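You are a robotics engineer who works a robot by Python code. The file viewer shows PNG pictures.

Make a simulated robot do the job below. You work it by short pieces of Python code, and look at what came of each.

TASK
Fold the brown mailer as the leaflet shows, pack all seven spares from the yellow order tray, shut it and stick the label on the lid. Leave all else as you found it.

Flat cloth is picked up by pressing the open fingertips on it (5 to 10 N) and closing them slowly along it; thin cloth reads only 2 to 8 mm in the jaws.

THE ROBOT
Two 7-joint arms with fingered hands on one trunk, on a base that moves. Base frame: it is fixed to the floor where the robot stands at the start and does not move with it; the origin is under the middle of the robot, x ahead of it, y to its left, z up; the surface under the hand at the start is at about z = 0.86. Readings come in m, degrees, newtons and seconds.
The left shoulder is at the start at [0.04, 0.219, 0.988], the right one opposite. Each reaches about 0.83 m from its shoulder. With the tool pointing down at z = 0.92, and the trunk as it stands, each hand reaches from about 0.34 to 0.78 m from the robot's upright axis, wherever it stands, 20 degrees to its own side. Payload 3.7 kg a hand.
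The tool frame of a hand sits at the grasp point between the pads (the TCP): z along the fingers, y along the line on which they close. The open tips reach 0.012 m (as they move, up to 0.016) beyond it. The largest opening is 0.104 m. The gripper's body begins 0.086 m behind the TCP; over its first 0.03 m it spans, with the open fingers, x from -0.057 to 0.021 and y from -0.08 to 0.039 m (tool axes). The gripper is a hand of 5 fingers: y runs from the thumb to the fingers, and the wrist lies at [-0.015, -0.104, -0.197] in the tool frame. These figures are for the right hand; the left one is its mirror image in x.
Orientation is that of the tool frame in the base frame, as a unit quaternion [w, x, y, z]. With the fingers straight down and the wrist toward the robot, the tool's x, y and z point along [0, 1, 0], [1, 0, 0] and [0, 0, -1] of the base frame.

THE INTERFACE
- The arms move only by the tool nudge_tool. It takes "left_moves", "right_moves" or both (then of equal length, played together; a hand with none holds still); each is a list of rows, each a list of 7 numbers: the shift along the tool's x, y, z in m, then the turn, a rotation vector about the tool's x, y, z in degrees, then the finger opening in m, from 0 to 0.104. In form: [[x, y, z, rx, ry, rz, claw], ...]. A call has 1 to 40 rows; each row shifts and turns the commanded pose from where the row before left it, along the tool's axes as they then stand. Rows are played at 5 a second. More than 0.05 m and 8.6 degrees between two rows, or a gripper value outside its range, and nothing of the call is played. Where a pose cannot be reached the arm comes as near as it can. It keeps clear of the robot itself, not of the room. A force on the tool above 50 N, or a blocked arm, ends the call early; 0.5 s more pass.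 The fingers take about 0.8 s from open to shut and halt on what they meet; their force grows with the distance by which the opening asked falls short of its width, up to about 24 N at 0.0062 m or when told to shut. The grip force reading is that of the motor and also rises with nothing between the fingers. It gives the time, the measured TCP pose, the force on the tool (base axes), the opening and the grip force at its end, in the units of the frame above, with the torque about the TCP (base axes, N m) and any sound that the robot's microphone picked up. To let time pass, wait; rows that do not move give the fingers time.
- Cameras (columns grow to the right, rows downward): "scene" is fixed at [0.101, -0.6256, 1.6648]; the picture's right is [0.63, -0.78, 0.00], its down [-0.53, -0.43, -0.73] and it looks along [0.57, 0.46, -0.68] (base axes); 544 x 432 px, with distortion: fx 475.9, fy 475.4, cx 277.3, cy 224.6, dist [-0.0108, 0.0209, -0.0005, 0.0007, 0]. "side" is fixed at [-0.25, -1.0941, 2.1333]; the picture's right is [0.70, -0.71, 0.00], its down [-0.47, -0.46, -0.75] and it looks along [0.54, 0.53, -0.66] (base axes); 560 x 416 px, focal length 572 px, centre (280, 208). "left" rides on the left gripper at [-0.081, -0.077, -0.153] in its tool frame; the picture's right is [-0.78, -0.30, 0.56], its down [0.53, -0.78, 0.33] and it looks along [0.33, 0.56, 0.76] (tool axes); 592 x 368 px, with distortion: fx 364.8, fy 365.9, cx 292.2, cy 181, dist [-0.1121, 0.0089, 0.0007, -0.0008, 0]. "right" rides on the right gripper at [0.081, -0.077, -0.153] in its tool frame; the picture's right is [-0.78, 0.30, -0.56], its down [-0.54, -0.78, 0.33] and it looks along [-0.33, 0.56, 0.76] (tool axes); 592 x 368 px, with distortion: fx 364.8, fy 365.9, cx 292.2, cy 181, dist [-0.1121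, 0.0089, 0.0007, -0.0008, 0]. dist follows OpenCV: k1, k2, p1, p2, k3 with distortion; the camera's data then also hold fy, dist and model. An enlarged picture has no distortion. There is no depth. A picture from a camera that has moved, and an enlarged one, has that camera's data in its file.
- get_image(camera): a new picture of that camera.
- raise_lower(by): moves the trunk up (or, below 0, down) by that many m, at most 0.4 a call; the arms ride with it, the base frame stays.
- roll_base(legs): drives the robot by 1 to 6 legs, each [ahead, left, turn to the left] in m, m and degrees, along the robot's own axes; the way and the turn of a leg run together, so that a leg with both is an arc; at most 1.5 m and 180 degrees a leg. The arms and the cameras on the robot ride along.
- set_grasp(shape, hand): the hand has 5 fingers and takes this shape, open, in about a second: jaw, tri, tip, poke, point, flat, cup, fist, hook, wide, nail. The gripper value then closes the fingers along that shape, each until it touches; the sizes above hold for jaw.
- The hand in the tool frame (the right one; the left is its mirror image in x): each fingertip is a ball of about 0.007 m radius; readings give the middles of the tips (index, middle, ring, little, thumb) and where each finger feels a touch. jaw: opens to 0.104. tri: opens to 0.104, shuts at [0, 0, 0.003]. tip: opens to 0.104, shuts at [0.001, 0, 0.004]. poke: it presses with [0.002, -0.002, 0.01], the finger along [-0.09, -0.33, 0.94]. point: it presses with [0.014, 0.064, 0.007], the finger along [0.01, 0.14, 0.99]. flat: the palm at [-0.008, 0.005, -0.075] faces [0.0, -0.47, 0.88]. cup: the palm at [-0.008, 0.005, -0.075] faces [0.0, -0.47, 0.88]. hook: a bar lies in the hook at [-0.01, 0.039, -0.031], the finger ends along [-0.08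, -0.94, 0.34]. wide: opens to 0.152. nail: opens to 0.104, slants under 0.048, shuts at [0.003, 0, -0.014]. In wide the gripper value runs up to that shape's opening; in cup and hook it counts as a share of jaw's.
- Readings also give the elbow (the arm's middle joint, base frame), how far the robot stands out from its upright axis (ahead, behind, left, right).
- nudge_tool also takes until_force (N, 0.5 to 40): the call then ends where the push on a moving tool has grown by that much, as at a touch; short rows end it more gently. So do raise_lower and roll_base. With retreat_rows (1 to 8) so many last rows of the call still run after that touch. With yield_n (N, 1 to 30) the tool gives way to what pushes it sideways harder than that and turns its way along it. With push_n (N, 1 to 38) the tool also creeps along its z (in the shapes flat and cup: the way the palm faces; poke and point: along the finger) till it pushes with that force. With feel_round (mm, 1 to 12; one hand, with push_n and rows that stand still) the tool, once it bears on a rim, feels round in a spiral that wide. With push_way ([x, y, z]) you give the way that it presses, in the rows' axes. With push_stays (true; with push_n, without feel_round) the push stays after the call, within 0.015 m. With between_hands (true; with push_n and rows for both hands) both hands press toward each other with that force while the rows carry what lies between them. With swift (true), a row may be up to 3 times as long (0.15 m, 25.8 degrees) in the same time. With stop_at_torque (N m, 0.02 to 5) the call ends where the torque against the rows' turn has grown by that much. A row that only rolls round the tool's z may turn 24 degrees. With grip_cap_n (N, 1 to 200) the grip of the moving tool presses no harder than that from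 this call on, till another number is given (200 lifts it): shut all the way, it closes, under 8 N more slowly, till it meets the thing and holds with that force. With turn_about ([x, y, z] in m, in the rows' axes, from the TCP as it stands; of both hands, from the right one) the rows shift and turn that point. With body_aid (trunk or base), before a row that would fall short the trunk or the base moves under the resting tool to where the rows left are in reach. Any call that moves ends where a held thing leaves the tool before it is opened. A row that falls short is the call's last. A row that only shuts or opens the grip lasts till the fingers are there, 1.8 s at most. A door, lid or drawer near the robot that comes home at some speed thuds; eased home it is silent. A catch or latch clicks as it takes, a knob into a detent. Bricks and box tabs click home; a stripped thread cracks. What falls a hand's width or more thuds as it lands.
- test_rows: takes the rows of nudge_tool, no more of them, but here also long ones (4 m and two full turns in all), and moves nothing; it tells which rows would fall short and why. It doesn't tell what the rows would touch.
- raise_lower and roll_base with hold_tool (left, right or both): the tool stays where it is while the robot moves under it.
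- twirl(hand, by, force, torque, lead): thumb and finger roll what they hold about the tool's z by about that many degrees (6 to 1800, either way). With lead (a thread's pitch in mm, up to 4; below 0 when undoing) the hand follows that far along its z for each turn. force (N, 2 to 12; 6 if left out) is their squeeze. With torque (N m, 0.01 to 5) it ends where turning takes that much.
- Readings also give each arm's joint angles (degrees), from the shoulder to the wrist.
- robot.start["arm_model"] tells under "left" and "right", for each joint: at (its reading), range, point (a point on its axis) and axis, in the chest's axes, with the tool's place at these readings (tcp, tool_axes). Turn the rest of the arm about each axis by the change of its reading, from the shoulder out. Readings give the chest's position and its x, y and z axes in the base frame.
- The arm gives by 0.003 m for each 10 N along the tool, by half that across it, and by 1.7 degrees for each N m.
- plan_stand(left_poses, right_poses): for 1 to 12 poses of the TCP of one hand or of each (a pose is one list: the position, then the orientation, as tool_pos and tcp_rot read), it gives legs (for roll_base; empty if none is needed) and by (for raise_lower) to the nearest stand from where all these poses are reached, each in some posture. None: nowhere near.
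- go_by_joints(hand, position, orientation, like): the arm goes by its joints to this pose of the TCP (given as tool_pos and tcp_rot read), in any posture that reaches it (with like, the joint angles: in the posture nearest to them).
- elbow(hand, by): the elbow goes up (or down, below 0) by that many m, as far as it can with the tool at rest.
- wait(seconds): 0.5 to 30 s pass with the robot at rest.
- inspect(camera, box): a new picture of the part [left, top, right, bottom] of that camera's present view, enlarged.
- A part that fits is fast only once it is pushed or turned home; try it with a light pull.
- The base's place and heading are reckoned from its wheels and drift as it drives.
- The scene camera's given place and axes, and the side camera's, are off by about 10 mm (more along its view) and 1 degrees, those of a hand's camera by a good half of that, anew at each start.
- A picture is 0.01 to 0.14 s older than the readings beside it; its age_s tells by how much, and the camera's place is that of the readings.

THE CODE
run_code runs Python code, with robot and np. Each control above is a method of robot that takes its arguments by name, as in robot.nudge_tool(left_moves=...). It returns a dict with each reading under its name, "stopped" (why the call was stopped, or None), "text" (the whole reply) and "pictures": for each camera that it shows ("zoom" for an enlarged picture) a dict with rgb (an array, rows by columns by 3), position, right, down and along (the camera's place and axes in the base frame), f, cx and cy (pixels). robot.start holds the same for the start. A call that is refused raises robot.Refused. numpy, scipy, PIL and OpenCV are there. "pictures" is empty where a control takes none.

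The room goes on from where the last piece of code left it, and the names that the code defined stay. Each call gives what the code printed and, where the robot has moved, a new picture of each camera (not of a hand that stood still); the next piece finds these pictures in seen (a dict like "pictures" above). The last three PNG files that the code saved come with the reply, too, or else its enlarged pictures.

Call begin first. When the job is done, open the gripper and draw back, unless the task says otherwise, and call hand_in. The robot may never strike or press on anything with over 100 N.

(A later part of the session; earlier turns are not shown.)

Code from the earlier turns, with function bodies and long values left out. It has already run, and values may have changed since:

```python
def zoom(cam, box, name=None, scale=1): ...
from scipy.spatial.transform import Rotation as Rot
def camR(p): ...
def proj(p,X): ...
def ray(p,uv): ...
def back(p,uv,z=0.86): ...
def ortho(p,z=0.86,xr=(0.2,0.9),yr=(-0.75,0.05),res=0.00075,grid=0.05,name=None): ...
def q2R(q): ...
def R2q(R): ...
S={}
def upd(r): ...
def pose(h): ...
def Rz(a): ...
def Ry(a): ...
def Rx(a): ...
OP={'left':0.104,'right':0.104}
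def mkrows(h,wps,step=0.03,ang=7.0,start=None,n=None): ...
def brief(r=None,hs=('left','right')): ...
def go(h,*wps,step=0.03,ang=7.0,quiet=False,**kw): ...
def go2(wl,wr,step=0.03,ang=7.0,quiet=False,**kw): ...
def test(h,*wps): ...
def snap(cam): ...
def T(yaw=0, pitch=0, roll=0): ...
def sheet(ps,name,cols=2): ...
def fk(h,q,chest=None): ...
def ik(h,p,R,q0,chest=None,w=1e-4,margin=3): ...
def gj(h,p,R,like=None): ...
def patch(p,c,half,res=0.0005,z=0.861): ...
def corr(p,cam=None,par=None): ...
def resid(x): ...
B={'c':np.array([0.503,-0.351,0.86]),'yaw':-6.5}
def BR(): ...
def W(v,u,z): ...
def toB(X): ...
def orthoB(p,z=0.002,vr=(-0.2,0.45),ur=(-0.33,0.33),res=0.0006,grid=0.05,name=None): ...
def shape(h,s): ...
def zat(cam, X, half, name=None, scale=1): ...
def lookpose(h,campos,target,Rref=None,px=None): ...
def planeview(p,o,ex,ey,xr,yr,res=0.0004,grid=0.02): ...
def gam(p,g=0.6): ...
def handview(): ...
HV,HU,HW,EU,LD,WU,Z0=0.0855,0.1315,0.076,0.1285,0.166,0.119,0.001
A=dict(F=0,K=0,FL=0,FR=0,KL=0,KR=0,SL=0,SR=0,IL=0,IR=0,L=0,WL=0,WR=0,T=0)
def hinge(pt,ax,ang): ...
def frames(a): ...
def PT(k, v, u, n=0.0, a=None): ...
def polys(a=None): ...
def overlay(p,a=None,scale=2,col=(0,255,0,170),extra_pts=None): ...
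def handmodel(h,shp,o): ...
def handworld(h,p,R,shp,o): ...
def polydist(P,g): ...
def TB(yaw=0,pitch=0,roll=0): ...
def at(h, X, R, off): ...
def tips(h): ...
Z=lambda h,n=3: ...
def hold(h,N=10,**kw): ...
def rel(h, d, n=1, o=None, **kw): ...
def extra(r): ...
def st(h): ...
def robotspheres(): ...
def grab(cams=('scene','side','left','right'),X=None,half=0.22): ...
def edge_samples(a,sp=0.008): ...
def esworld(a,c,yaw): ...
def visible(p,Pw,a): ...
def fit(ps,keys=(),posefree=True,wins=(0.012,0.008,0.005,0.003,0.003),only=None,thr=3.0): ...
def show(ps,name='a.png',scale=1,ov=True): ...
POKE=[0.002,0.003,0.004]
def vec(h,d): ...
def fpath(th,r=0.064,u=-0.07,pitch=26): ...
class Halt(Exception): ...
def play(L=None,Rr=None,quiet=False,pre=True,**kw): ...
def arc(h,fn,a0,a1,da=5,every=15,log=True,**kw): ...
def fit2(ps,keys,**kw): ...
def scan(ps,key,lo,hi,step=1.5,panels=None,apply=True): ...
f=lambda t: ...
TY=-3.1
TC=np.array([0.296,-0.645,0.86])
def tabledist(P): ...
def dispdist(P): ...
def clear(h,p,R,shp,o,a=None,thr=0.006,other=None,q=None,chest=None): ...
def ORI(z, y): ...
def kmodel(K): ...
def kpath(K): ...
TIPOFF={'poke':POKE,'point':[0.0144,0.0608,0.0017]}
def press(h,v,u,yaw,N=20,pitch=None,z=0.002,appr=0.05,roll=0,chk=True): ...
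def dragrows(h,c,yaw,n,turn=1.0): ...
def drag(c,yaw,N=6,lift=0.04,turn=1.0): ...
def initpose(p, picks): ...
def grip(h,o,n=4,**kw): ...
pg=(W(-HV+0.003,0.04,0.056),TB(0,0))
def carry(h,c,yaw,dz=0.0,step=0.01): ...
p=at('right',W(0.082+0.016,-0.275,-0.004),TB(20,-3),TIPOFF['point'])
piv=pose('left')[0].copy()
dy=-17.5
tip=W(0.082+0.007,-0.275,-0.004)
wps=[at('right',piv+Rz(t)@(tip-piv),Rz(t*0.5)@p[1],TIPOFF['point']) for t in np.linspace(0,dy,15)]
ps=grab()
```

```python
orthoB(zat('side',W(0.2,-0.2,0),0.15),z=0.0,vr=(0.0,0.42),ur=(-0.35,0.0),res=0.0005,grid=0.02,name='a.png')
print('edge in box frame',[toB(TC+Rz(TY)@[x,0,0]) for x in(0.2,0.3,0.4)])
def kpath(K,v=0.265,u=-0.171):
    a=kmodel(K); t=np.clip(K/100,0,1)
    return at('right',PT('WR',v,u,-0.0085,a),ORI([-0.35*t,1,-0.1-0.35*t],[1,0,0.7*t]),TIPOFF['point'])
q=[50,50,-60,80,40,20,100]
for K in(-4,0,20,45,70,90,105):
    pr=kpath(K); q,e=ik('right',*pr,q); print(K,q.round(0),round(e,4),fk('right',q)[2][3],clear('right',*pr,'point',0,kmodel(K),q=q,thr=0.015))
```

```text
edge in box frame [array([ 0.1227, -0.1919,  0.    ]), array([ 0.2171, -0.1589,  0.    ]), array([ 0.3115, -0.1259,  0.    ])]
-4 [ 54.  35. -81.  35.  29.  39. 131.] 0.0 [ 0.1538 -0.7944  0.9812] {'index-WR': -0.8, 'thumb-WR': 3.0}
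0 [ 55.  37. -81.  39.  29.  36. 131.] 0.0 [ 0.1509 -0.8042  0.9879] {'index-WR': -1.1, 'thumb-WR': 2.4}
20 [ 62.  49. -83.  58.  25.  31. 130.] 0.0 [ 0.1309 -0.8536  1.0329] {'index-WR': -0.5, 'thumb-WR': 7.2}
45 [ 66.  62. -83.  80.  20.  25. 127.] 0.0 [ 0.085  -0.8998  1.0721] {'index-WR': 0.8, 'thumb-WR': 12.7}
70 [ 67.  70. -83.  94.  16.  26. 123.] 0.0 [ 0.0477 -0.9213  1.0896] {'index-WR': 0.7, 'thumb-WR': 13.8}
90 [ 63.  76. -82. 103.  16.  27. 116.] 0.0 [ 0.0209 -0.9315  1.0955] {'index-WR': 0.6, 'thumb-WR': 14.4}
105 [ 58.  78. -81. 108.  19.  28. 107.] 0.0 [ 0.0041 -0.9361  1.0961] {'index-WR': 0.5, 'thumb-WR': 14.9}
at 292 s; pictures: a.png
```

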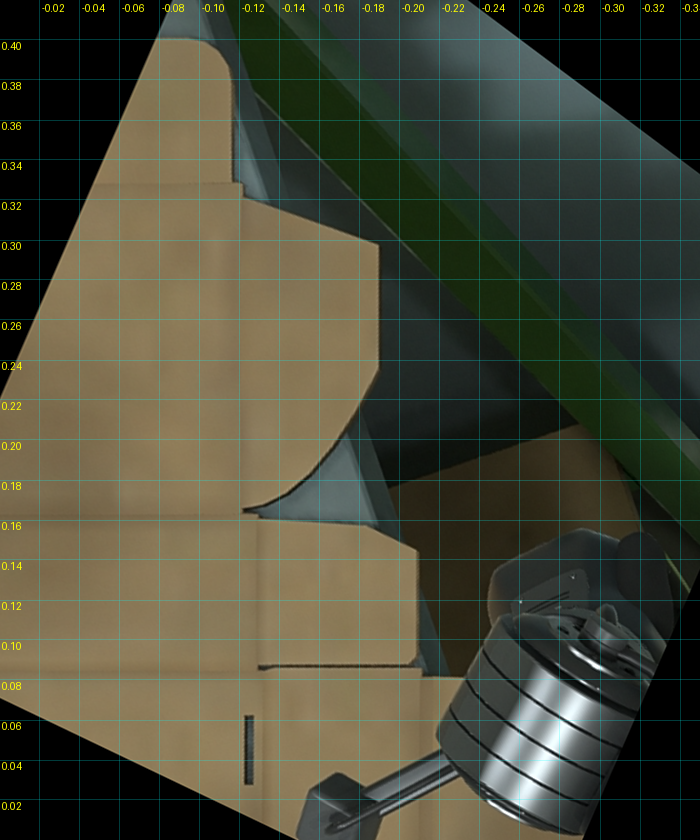

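```python
TC=np.array([0.296,-0.657,0.86])
grip('left',0.04); rel('left',[0,0,0.08],3,quiet=True)
shape('left','poke'); A['F']=95
for v,u,yaw,pitch in((-0.035,0.06,-85,20),(-0.03,0.04,-75,15),(-0.025,0.04,-65,10),(-0.02,0.02,-60,5),(-0.03,0.07,-75,15)):
    pl=at('left',W(v,u,0.009),TB(yaw,pitch),POKE); q,e=ik('left',*pl,[60,30,-50,70,100,-70,-50]); print(v,u,yaw,q.round(0),round(e,4),clear('left',*pl,'poke',0,kmodel(105),q=q,thr=0.012))
```

```text
left idx [-0.0533  0.0329  0.0516] th [-0.1075  0.0415  0.052 ] F [0.6 1.  0.4] op 0.0402 
left poke 0.0 [[-0.002, 0.002, 0.0024], [0.0095, -0.0028, -0.045], [0.0256, -0.0066, -0.0517], [0.0389, -0.0083, -0.053], [-0.0113, 0.0008, -0.0387]]
-0.035 0.06 -85 [ 68.  11. -49.  34. 106. -92. -91.] 0.0 {'index-base': 0.1, 'arm-WL': 1.7, 'wrist-WL': -5.4, 'index-table': 2.1}
-0.03 0.04 -75 [ 64.  17. -52.  54. 102. -79. -72.] 0.0 {'index-base': -0.2, 'arm-WL': -8.1, 'wrist-WL': -10.1, 'index-table': 1.8}
-0.025 0.04 -65 [ 64.  20. -56.  64.  95. -72. -57.] 0.0 {'index-base': -0.5, 'palm-L': 10.5, 'arm-WL': 1.7, 'wrist-WL': -0.5, 'index-table': 1.5}
-0.02 0.02 -60 [ 66.  18. -59.  68.  88. -69. -45.] 0.0 {'index-base': -0.7, 'arm-L': -7.9, 'f2-L': 8.4, 'palm-L': 4.7, 'wrist-L': -10.1, 'arm-T': -8.2, 'wrist-T': -10.4, 'arm-WL': -7.1, 'wrist-WL': -9.3, 'index-table': 1.3}
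-0.03 0.07 -75 [ 65.  17. -51.  49. 103. -82. -77.] 0.0 {'index-base': -0.2, 'arm-WL': 5.3, 'wrist-WL': 0.2, 'index-table': 1.8}
at 297 s; pictures: scene, left, side
```

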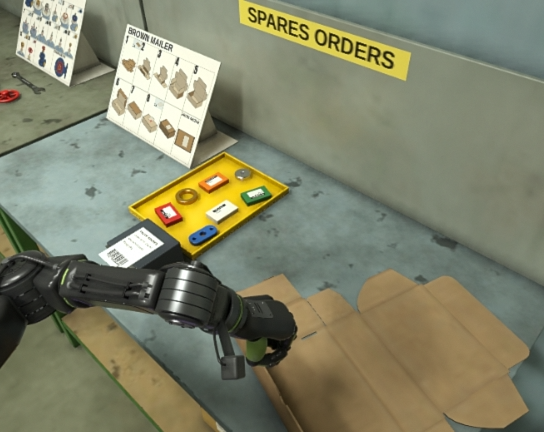

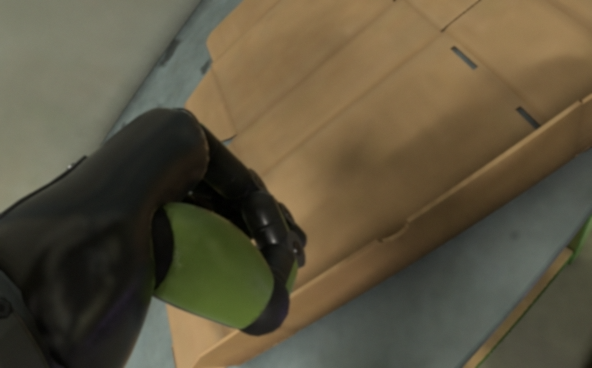

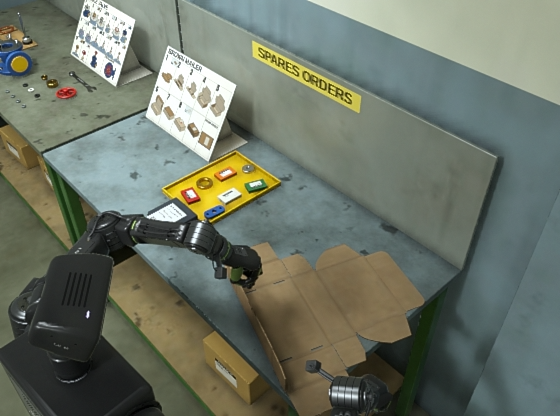

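```python
def pathcheck(h,wps,shp=None,a=None,thr=0.006,arm=True,other=True):
    shp=shp or S[h+'_shape']; p,R=pose(h); o=OP[h]; q=S[h+'_joint angles']; worst={}; oh='left' if h=='right' else 'right'
    ot=(oh,*pose(oh),S[oh+'_shape'],S[oh+'_opening']) if other else None
    for w in wps:
        p1=p if w[0] is None else np.array(w[0]); R1=R if len(w)<2 or w[1] is None else w[1]; o1=o if len(w)<3 or w[2] is None else w[2]
        rv=Rot.from_matrix(R.T@R1).as_rotvec(); n=int(max(np.linalg.norm(p1-p)/0.02,np.linalg.norm(rv)/0.15))+1
        for t in np.linspace(0,1,n+1)[1:]:
            pp,RR=p+(p1-p)*t,R@Rot.from_rotvec(rv*t).as_matrix()
            if arm:
                q,e=ik(h,pp,RR,q,margin=1)
                if e>0.002: worst['IK']=min(worst.get('IK',0),-round(e*1000))
            for k,v in clear(h,pp,RR,shp,o+(o1-o)*t,a,thr,ot,q if arm else None).items():
                if k.startswith('hands'):
                    if v>30: continue
                    k='hands'
                worst[k]=min(worst.get(k,99),v)
        p,R,o=p1,R1,o1
    print('pathcheck',h,worst); return worst
def safego(h,*wps,ok=(),**kw):
    w=pathcheck(h,wps); bad={k:v for k,v in w.items() if v<2 and not any(k.startswith(x) for x in ok)}
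    if bad: raise Halt('unsafe %s'%bad)
    return go(h,*wps,**kw)
press('left',-0.03,0.07,-75,30,pitch=17,appr=0.09)
p0=kpath(-4); p1=(p0[0]+BR()@[0,-0.045,0],p0[1]); p2=(p1[0]+BR()@[-0.02,-0.02,0.12],p0[1])
safego('right',p2,p1); safego('right',p0,ok=('index-WR','thumb-WR'),step=0.01); st('right')
zat('side',tips('right')[0],0.08,'a.png',2);
```

```text
left idx [-0.0302  0.0738  0.0088] th [-0.0384  0.0887  0.0496] F [-3.   3.4 28.1] op 0.0 [[-0.0047, 0.0032, 0.0109], None, None, None, None]
pathcheck right {}
  right p [ 0.561  -0.7127  0.8272] F [ 0.2 -0.4  0.3] M [-0.03 -0.03  0.01] op 0.0002 gf 0.1 q [ 39.  22.   4.  34. 111. -51. -18.]
pathcheck right {}
  right p [ 0.5773 -0.6689  0.8229] F [-0.5 -0.7  0.4] M [0.   0.01 0.02] op 0.0002 gf 0.0 q [ 40.  18.   3.  34. 109. -47. -18.]
  right idx [ 0.2667 -0.1711 -0.024 ] th [ 0.2339 -0.1979 -0.016 ] F [-0.2 -0.8  0.4] op 0.0002
at 310 s; pictures: scene, right, left, side, a.png
```

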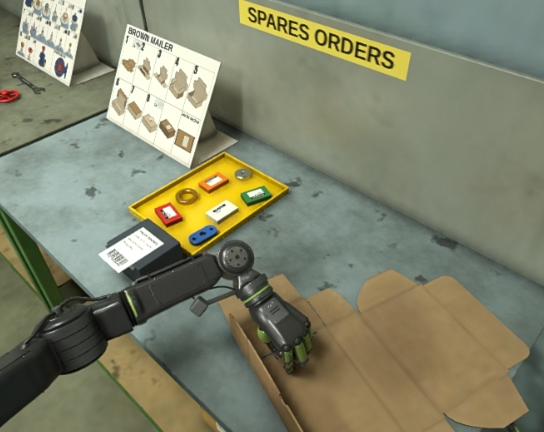

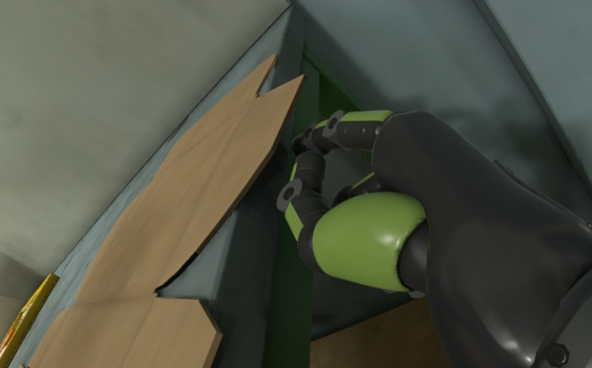

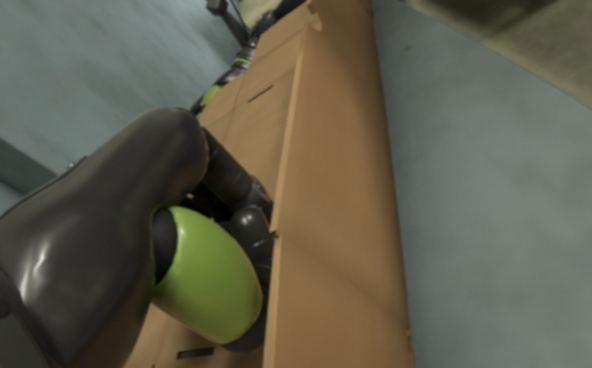

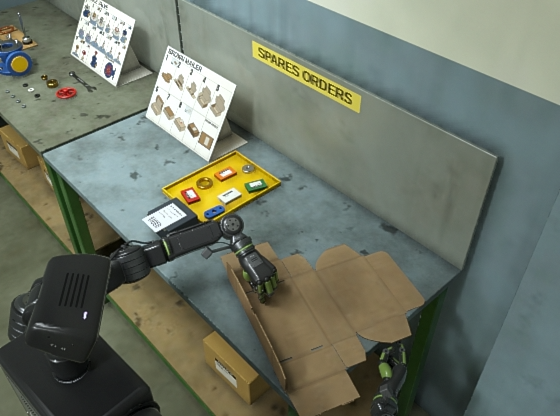

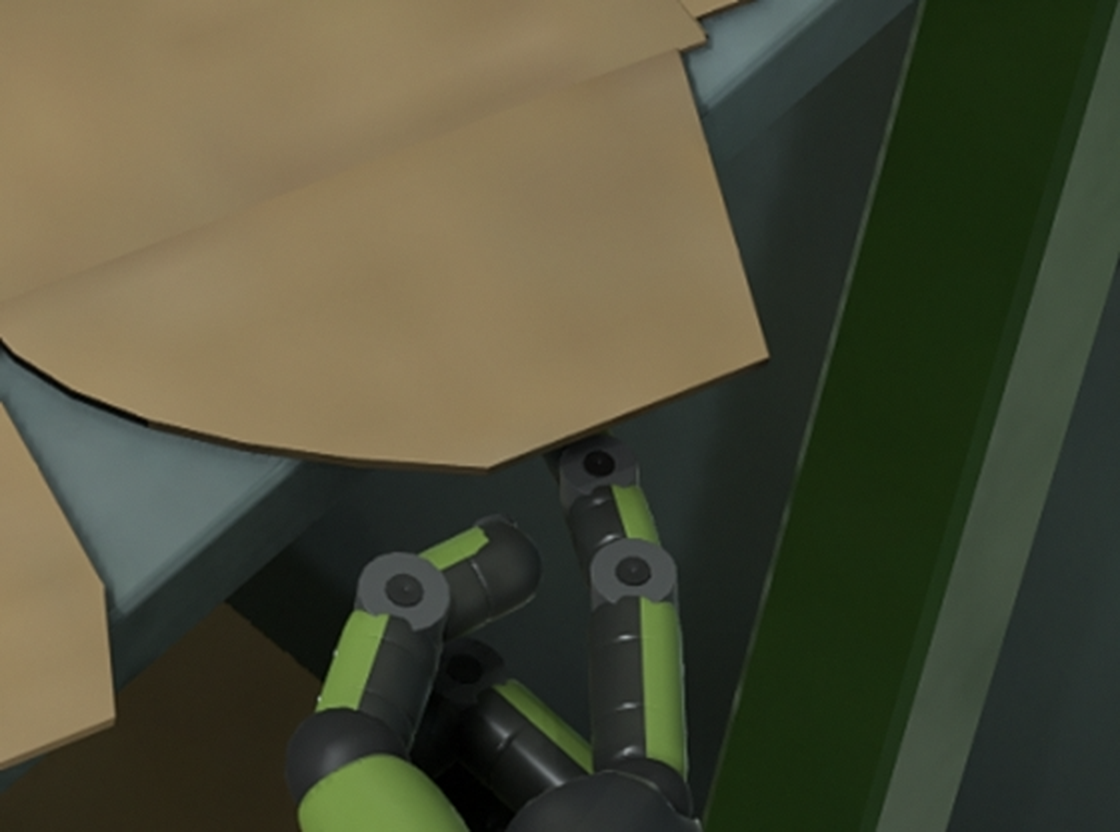

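```python
def kpath(K,v=0.265,u=-0.169):
    a=kmodel(K); t=np.clip(K/100,0,1)
    return at('right',PT('WR',v,u,-0.0085,a),ORI([-0.35*t,1,-0.1-0.35*t],[1,0,0.7*t]),TIPOFF['point'])
arc('right',kpath,-4,44,da=3,every=12)
A.update(kmodel(44)); A['F']=95
ps=grab(X=W(0.12,0,0.06),half=0.24); scan(ps,'K',20,70); scan(ps,'L',-10,50,panels=['L','T','WL']); scan(ps,'WR',-5,50); fit2(ps,['K','L','WR','F']); show(ps)
```

```text
8  right idx [ 0.264  -0.1703  0.0262] th [ 0.2329 -0.1972  0.0345] F [ 0.1  0.3 -1. ] op 0.0002 [[0.0197, 0.0582, -0.0171], None, None, None, None]
  20  right idx [ 0.2486 -0.1705  0.0766] th [ 0.2194 -0.199   0.0828] F [ 0.1 -1.3 -3. ] op 0.0962 [[0.0184, 0.0601, 0.0008], None, None, None, None]
  32  right idx [ 0.2184 -0.1713  0.122 ] th [ 0.1883 -0.2009  0.1261] F [ 0.9  0.8 -2.7] op 0.0 [[0.0186, 0.0612, 0.0011], None, None, None, None]
  44  right idx [ 0.1844 -0.1695  0.1518] th [ 0.1564 -0.2012  0.1545] F [ 1.6 -2.3 -0.1] op 0.0 [[0.0182, 0.0592, 0.0012], None, None, None, None]
scan K [(53.0, 3077)]
scan L [(3.5, 3640), (50.0, -507), (38.0, -961)]
scan WR [(16.0, 1654), (49.0, -197)]
fit c [ 0.4539 -0.4326] yaw -22.1 {'K': 49.9, 'L': 7.9, 'WR': 17.1, 'F': 92.6} med 0.44 n 1614
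at 316 s; pictures: scene, right, side, a.png
```

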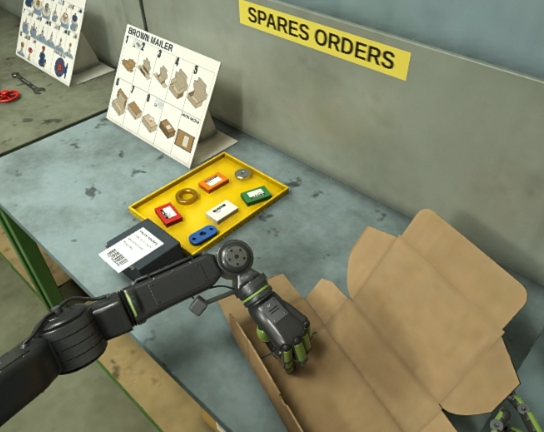

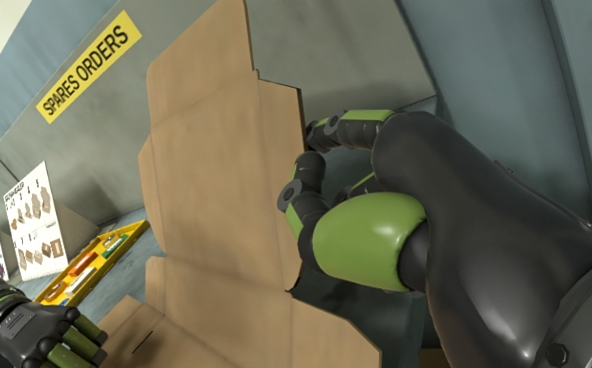

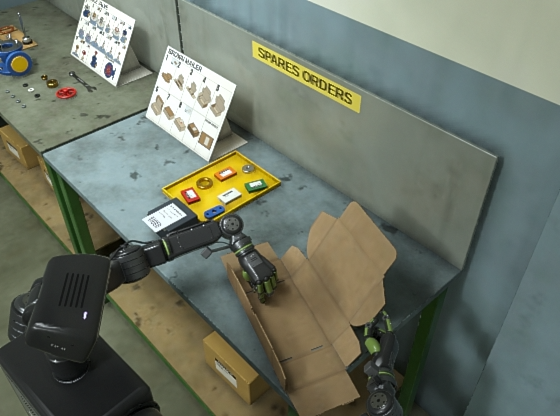

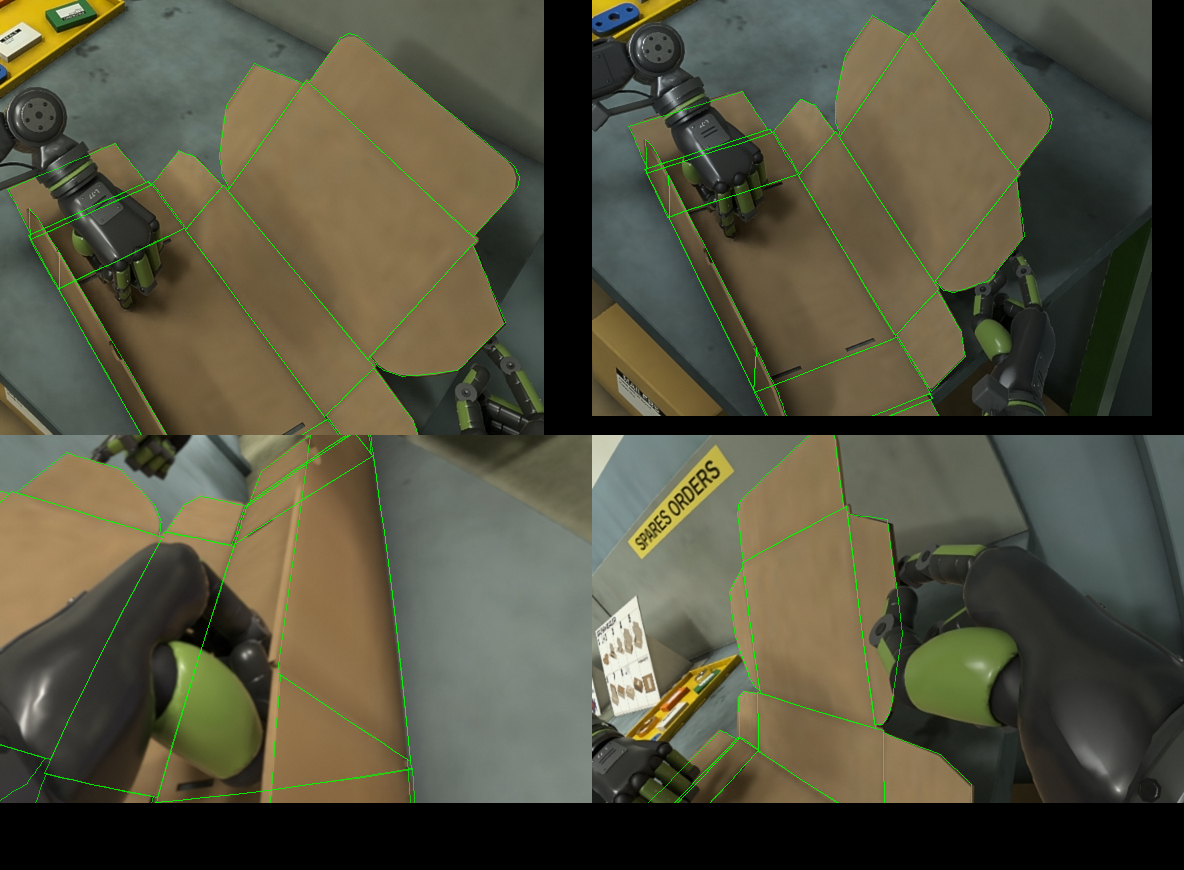

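```python
def kmodel(K): return {'K':K,'L':float(np.interp(K,[0,50,90,130],[0,8,12,17])),'WR':17,'F':93}
arc('right',kpath,50,95,da=3,every=15)
A.update(kmodel(95))
ps=grab(X=W(0.03,0,0.1),half=0.24); scan(ps,'K',80,115,panels=['K','KL','KR','L','T','WL']); fit2(ps,['K','L','WR','F']); show(ps)
print(clear('left',*pose('left'),'poke',0,thr=0.04,q=S['left_joint angles']))
```

```text
65  right idx [ 0.1405 -0.1705  0.1715] th [ 0.1157 -0.2043  0.1725] F [ 1.3 -0.  -1.1] op 0.0959 [[0.0181, 0.0581, 0.0031], None, None, None, None]
  80  right idx [ 0.0931 -0.1717  0.1806] th [ 0.0694 -0.2067  0.1803] F [ 1.7  0.3 -1.4] op 0.0 [[0.0168, 0.0596, 0.0027], None, None, None, None]
  95  right idx [ 0.0417 -0.1711  0.1732] th [ 0.0225 -0.2077  0.1737] F [1.1 0.5 0.8] op 0.0957 [[0.0161, 0.0577, 0.0026], None, None, None, None]
scan K [(96.5, 5023), (113.0, 3433), (108.5, 3199)]
fit c [ 0.4545 -0.4313] yaw -22.2 {'K': 96.8, 'L': 12.4, 'WR': 9.4, 'F': 92.3} med 0.57 n 1586
{'f0-base': 29.0, 'f1-base': 36.1, 'f2-base': 39.7, 'index-base': -1.0, 'thumb-base': 20.9, 'index-F': 34.1, 'palm-F': 27.4, 'thumb-F': 18.7, 'palm-L': 39.8, 'palm-FL': 25.3, 'thumb-FL': 19.0, 'wrist-FL': 29.8, 'thumb-SL': 29.2, 'f0-table': 31.0, 'f1-table': 38.1, 'index-table': 1.0, 'thumb-table': 22.9}
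at 320 s; pictures: scene, right, side, a.png
```

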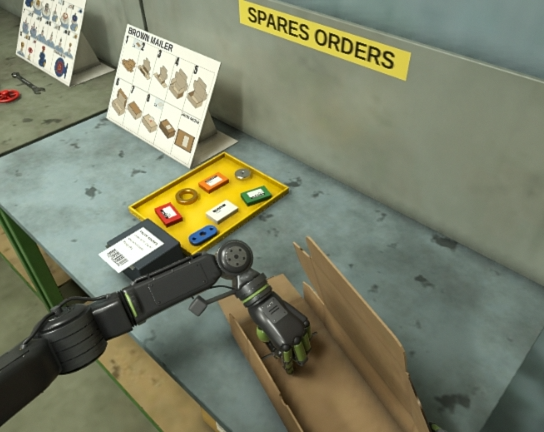

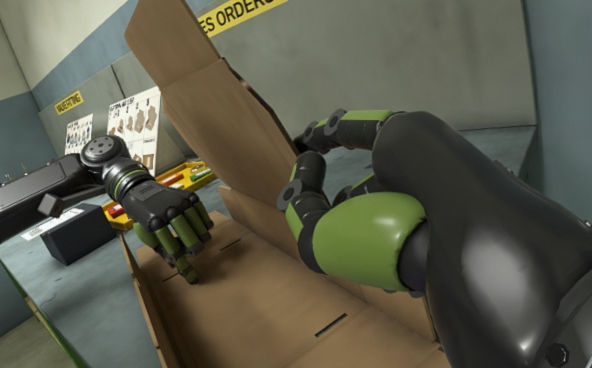

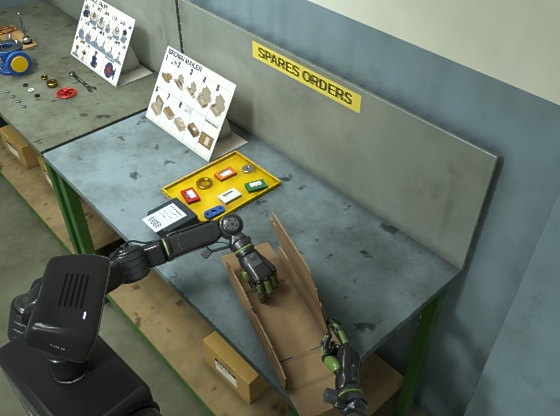

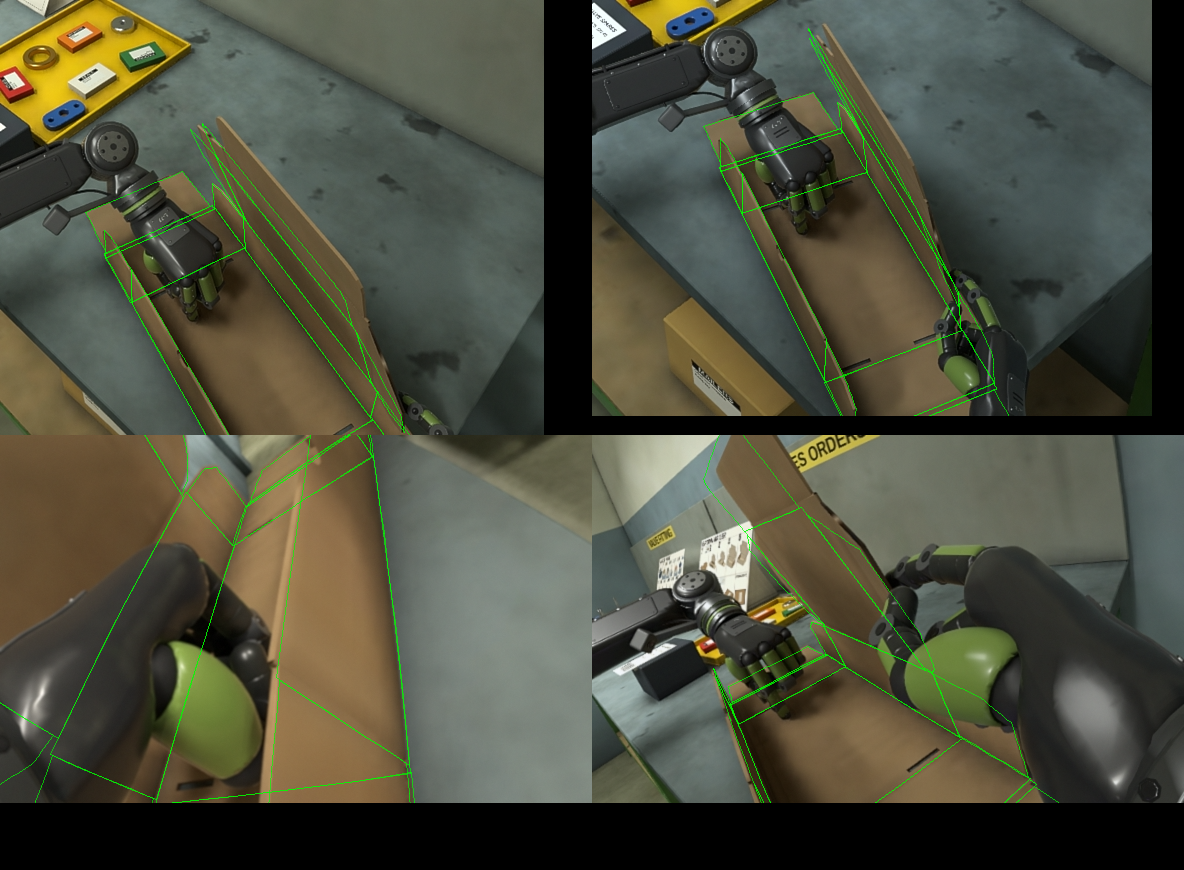

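```python
def kmodel(K): return {'K':K,'L':float(np.interp(K,[0,50,90,130],[0,8,9,14])),'WR':17,'F':93}
arc('right',kpath,95,42,da=3,every=60)
A.update({'K':58,'L':0,'WR':3})
ps=grab(X=W(0.1,0,0.08),half=0.24); scan(ps,'K',40,80); scan(ps,'L',-15,20,panels=['L','T','WL']); fit2(ps,['K','L','WR','F']); show(ps)
pl=at('left',W(0.02,0.255,0.009),TB(-25,17),POKE); q,e=ik('left',*pl,S['left_joint angles']); print(q.round(0),e,clear('left',*pl,'poke',0,kmodel(132),q=q,thr=0.03))
def kpath(K,v=0.265,u=-0.169):
    a=kmodel(K); t=np.clip(K/100,0,1); t2=np.clip((K-90)/40,0,1)
    return at('right',PT('WR',v,u,-0.0085,a),ORI([-0.35*t-0.1*t2,1,-0.1-0.35*t-0.35*t2],[1,0,0.7*t+0.6*t2]),TIPOFF['point'])
q=S['right_joint angles']
for K in(60,90,105,120,133):
    pr=kpath(K); q,e=ik('right',*pr,q); print(K,q.round(0),round(e,4),fk('right',q)[2][3],clear('right',*pr,'point',0,kmodel(K),q=q,thr=0.015))
```

```text
42  right idx [ 0.2056 -0.1692  0.1336] th [ 0.1785 -0.2002  0.1371] F [-0.3 -0.3  0.3] op 0.0 
scan K [(55.0, 2866)]
scan L [(-3.0, 3220), (13.5, -1215)]
fit c [ 0.4539 -0.4329] yaw -22.1 {'K': 55.1, 'L': -2.5, 'WR': 5.6, 'F': 92.6} med 0.45 n 1607
[ 65.  32. -54.  51.  98. -51. -49.] 4.249875885388984e-06 {'index-IL': -0.1, 'thumb-IL': 22.5, 'index-table': 1.9, 'thumb-table': 24.5}
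60 [ 29.  36.  -5.  81. 106. -51.   2.] 0.0 [ 0.0711 -0.8149  0.9225] {'index-WR': 0.8, 'thumb-WR': 11.3}
90 [ 18.  40.   1.  97. 109. -54.  -1.] 0.0 [ 0.0227 -0.8325  0.912 ] {'index-WR': 0.6, 'thumb-WR': 12.7}
105 [ 14.  40.   3. 101. 111. -60. -12.] 0.0 [ 0.0076 -0.8353  0.9086] {'index-WR': 0.5, 'thumb-WR': 14.4}
120 [  8.  40.   5. 105. 111. -62. -19.] 0.0 [-0.0168 -0.8353  0.9016] {'index-WR': 0.4}
133 [  3.  39.   6. 107. 111. -64. -25.] 0.0 [-0.038  -0.8308  0.8938] {'index-WR': 0.3}
at 325 s; pictures: scene, right, side, a.png
```

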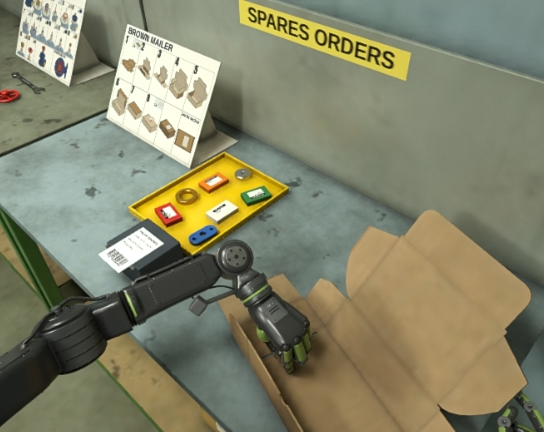

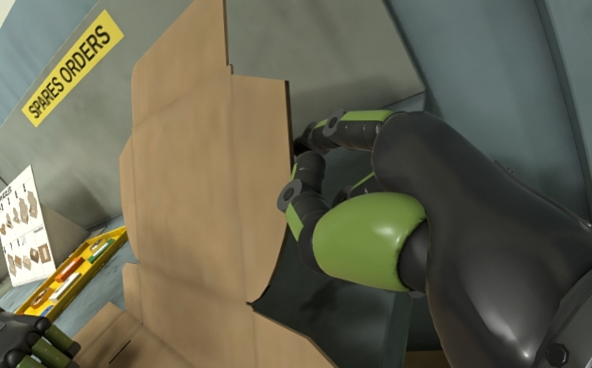

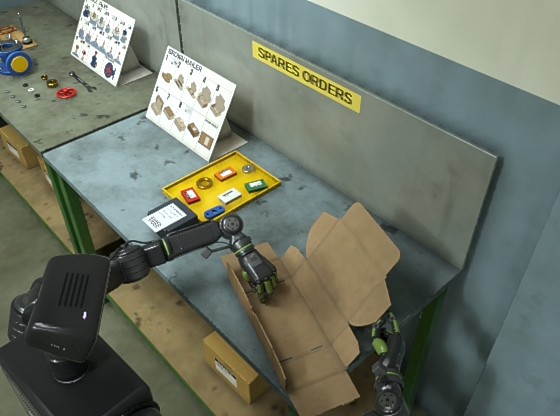

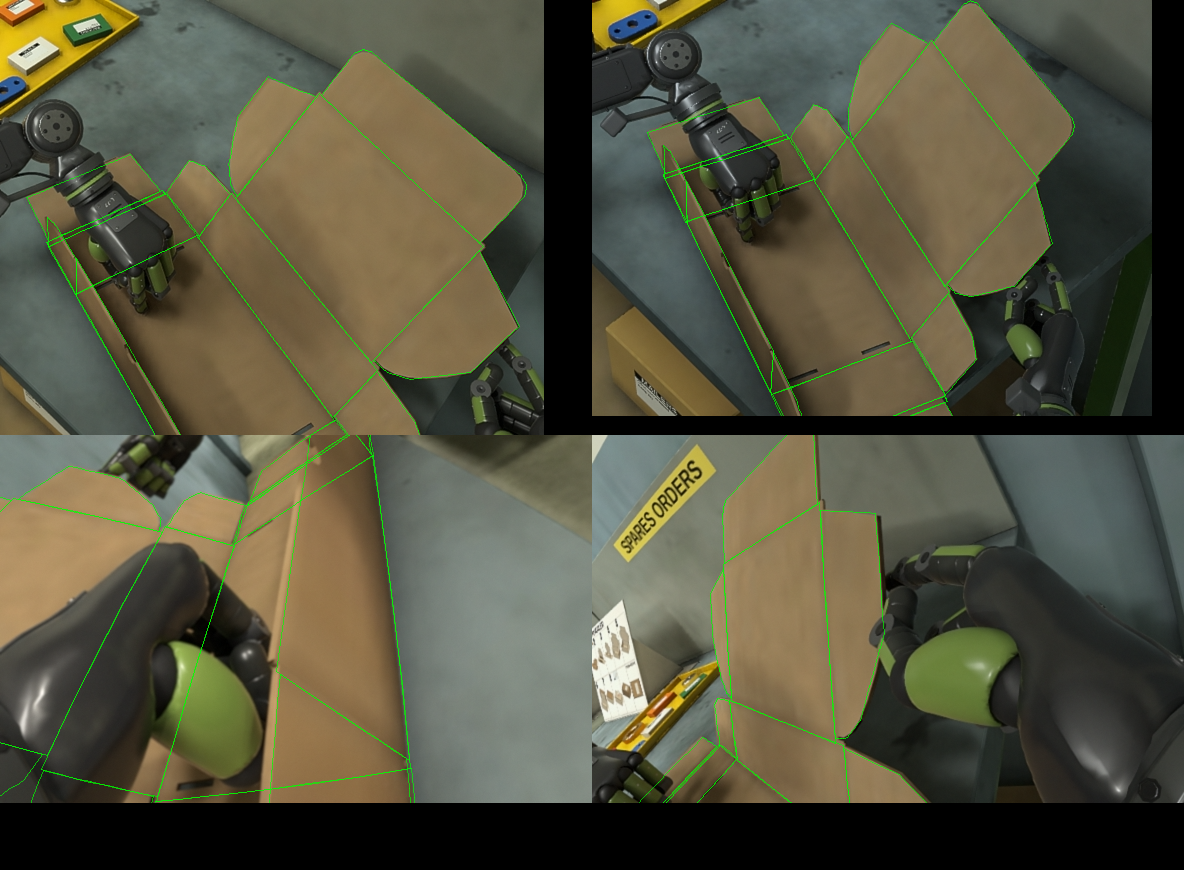

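```python
p=at('left',W(0.02,0.255,0.12),TB(-25,17),POKE)
safego('left',(pose('left')[0]+[0,0,0.11],None),p,ok=('index-base','index-table'),quiet=True)
press('left',0.02,0.255,-25,30,pitch=17,appr=0.03)
arc('right',kpath,45,105,da=3,every=30)
A.update(kmodel(105)); ps=grab(X=W(0.0,0,0.1),half=0.24); fit2(ps,[],only=['F','FL','FR','SL','IL','SR','IR','base']); scan(ps,'K',90,120); show(ps)
```

```text
pathcheck left {}
  left idx [0.0185 0.2548 0.0103] th [0.0037 0.2571 0.0496] F [-2.4  1.7 28.1] op 0.0 [[-0.0053, 0.0019, 0.0101], None, None, None, None]
  75  right idx [ 0.1136 -0.1707  0.1773] th [ 0.0911 -0.2053  0.1789] F [ 0.3 -0.6 -0.2] op 0.096 [[0.0176, 0.0578, 0.0019], None, None, None, None]
 105  right idx [ 0.0139 -0.1691  0.1663] th [-0.0017 -0.2074  0.1667] F [ 0.8 -0.3  0.6] op 0.0001 [[0.0159, 0.0584, 0.0039], None, None, None, None]
fit c [ 0.4461 -0.433 ] yaw -23.0 {} med 0.56 n 804
scan K [(99.0, 2364), (106.5, 2249), (117.0, 1353)]
at 338 s; pictures: scene, right, left, side, a.png
```

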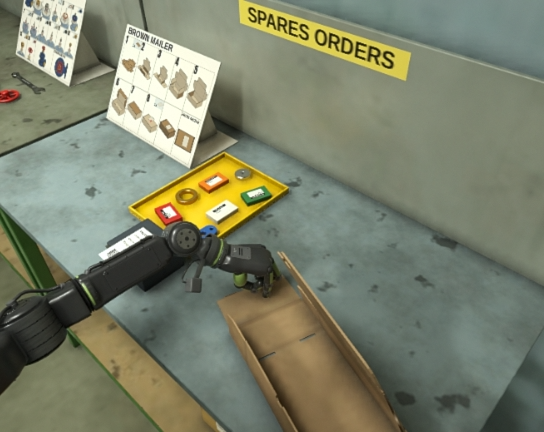

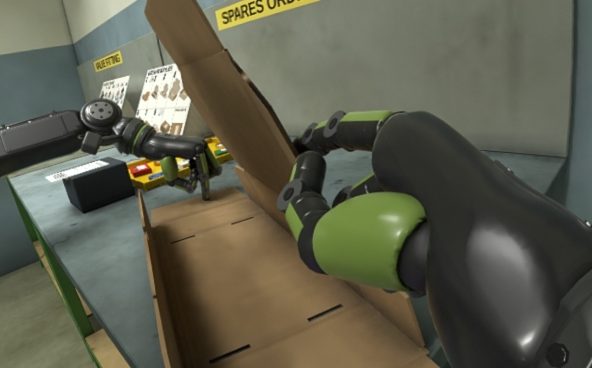

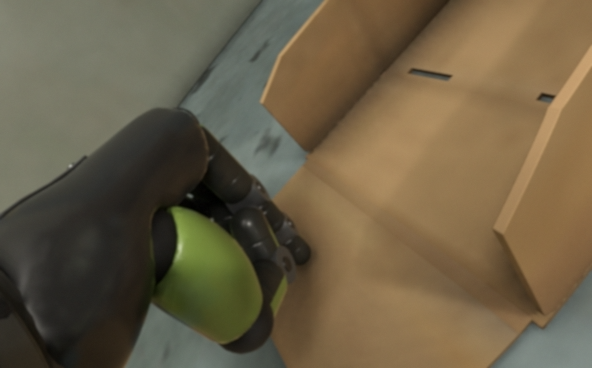

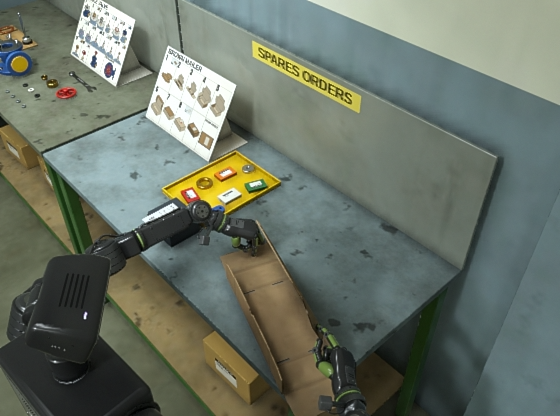

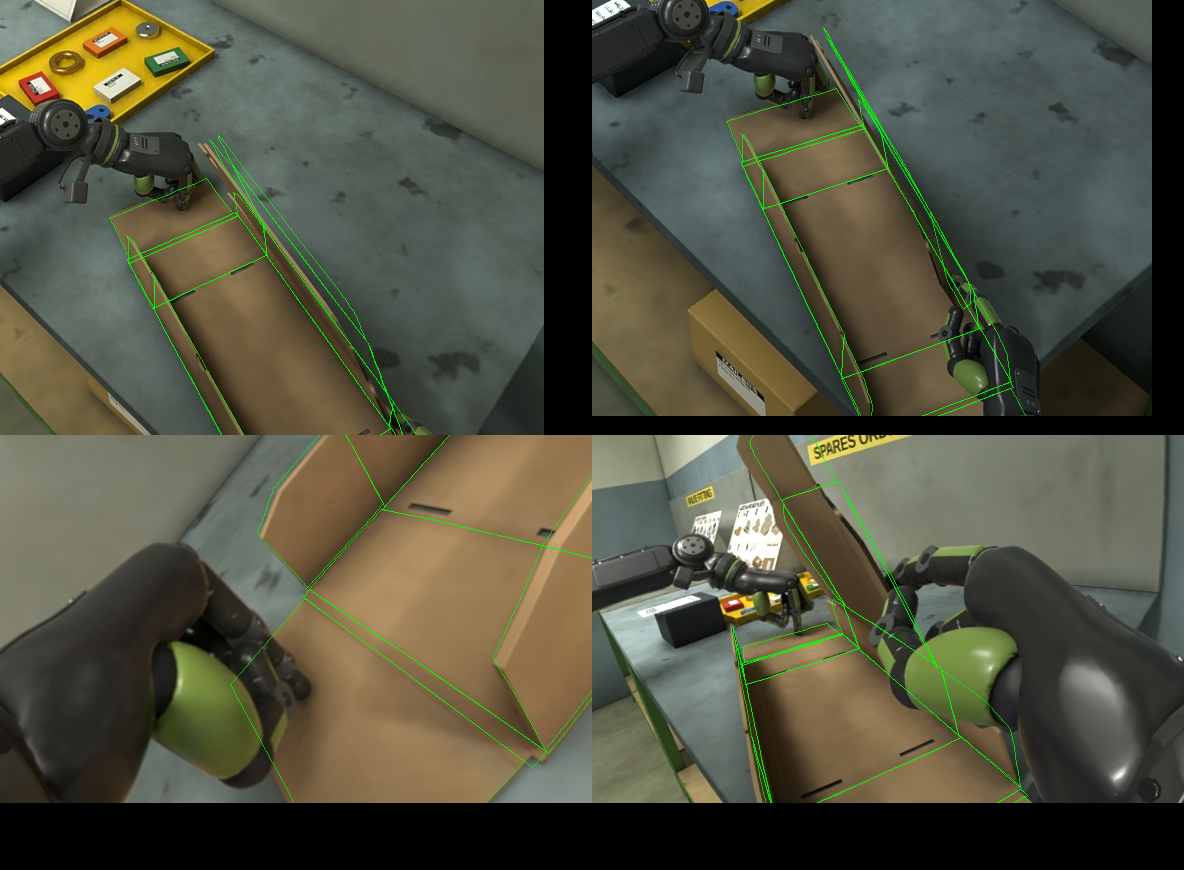

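```python
arc('right',kpath,102,130,da=3,every=15)
A.update(kmodel(130)); ps=grab(X=W(-0.02,0,0.08),half=0.24); fit2(ps,[],only=['F','FL','FR','SL','IL','SR','IR','base']); scan(ps,'K',110,145,panels=['KL','KR']); scan(ps,'L',-5,30,panels=['L','T','WL']); fit2(ps,['K','L','WR']); show(ps)
```

```text
117  right idx [-0.0141 -0.172   0.145 ] th [-0.0275 -0.2111  0.1464] F [ 1.5 -0.4  1.3] op 0.0963 [[0.016, 0.0584, 0.0038], None, None, None, None]
 130  right idx [-0.0448 -0.1691  0.116 ] th [-0.0568 -0.2088  0.1168] F [-0.1  0.3  1.5] op 0.0963 [[0.0139, 0.0601, 0.0035], None, None, None, None]
fit c [ 0.4476 -0.4299] yaw -23.0 {} med 0.3 n 514
scan K [(134.0, 1622), (113.0, 1567)]
scan L [(4.0, 2994), (19.0, 1746), (28.0, 1621)]
fit c [ 0.4476 -0.4299] yaw -23.0 {'K': 131.0, 'L': 8.2, 'WR': 17.6} med 0.35 n 1180
at 343 s; pictures: scene, right, side, a.png
```

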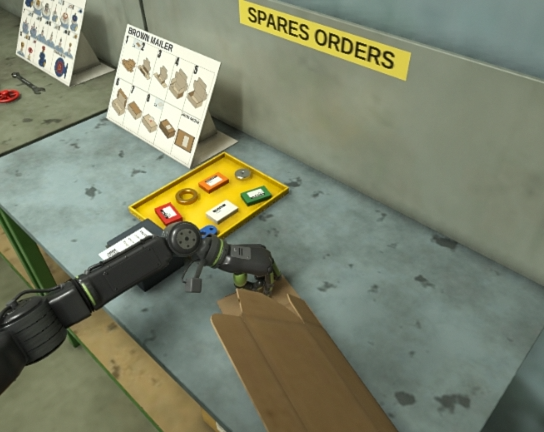

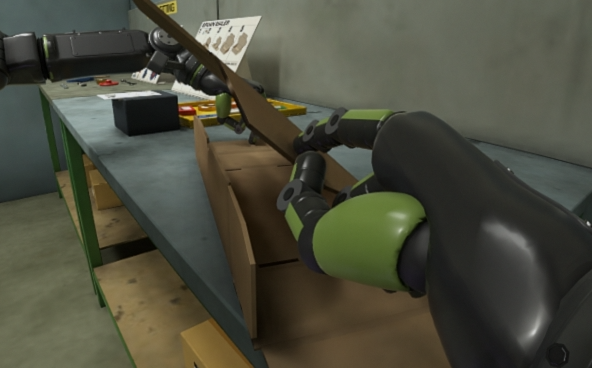

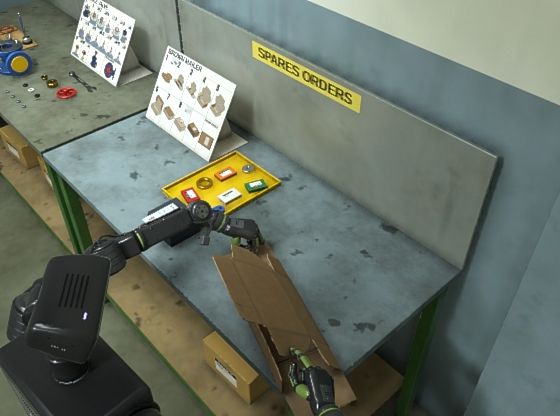

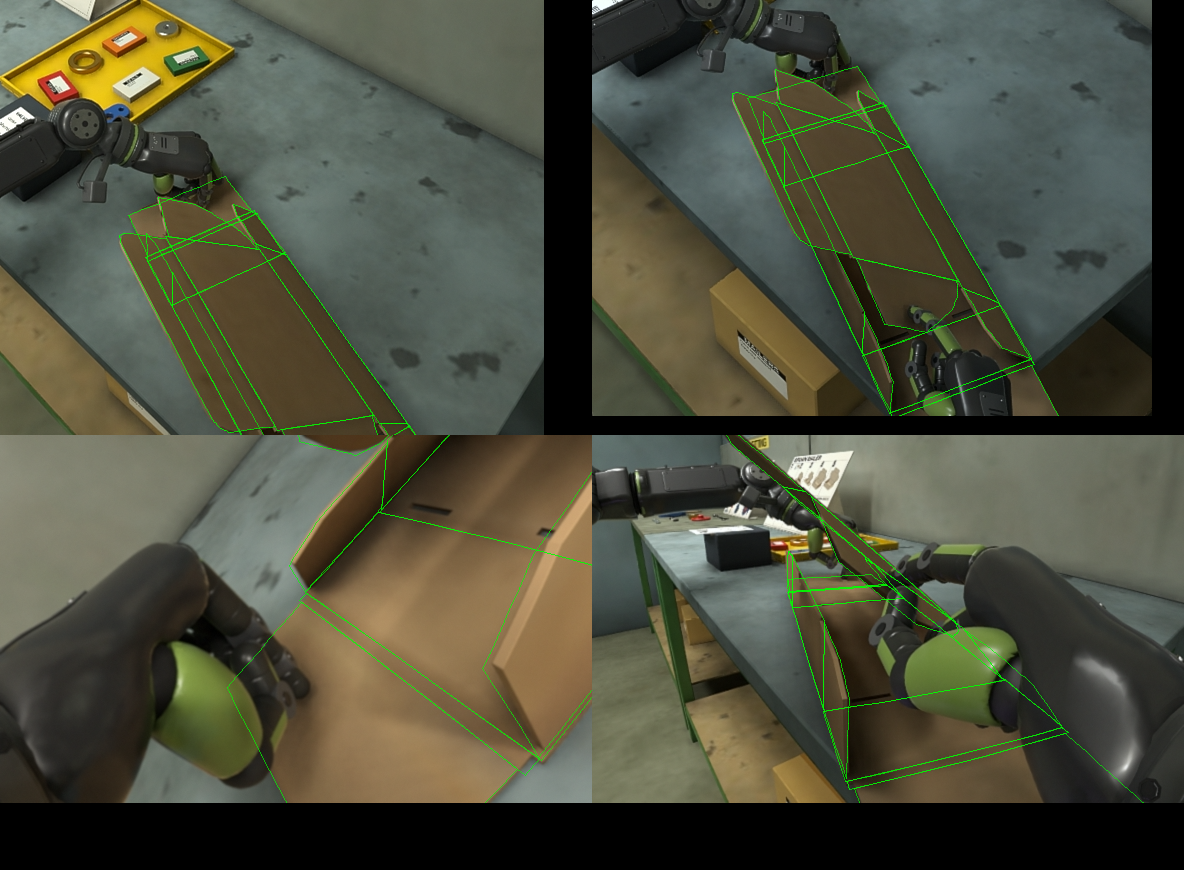

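```python
arc('right',kpath,130,74,da=3,every=60)
rel('right',[0,-0.07,0],3,quiet=True)
A.update({'K':92,'L':0,'WR':5})
ps=grab(X=W(0.05,0,0.12),half=0.26); scan(ps,'K',75,110,panels=['KL','KR']); scan(ps,'L',-15,20,panels=['L','T','WL']); fit2(ps,['K','L','WR','F','T','WL']); show(ps)
```

```text
74  right idx [ 0.1161 -0.173   0.179 ] th [ 0.0925 -0.2084  0.1801] F [-0.5 -0.4 -0.9] op 0.0003 
scan K [(96.0, 2041), (106.5, 1030)]
scan L [(1.5, 3587), (19.5, 2561), (10.5, 1877)]
fit c [ 0.447  -0.4314] yaw -22.8 {'K': 97.5, 'L': -0.0, 'WR': 7.5, 'F': 92.6, 'T': 0.8, 'WL': 0.3} med 0.47 n 2005
at 349 s; pictures: scene, right, side, a.png
```

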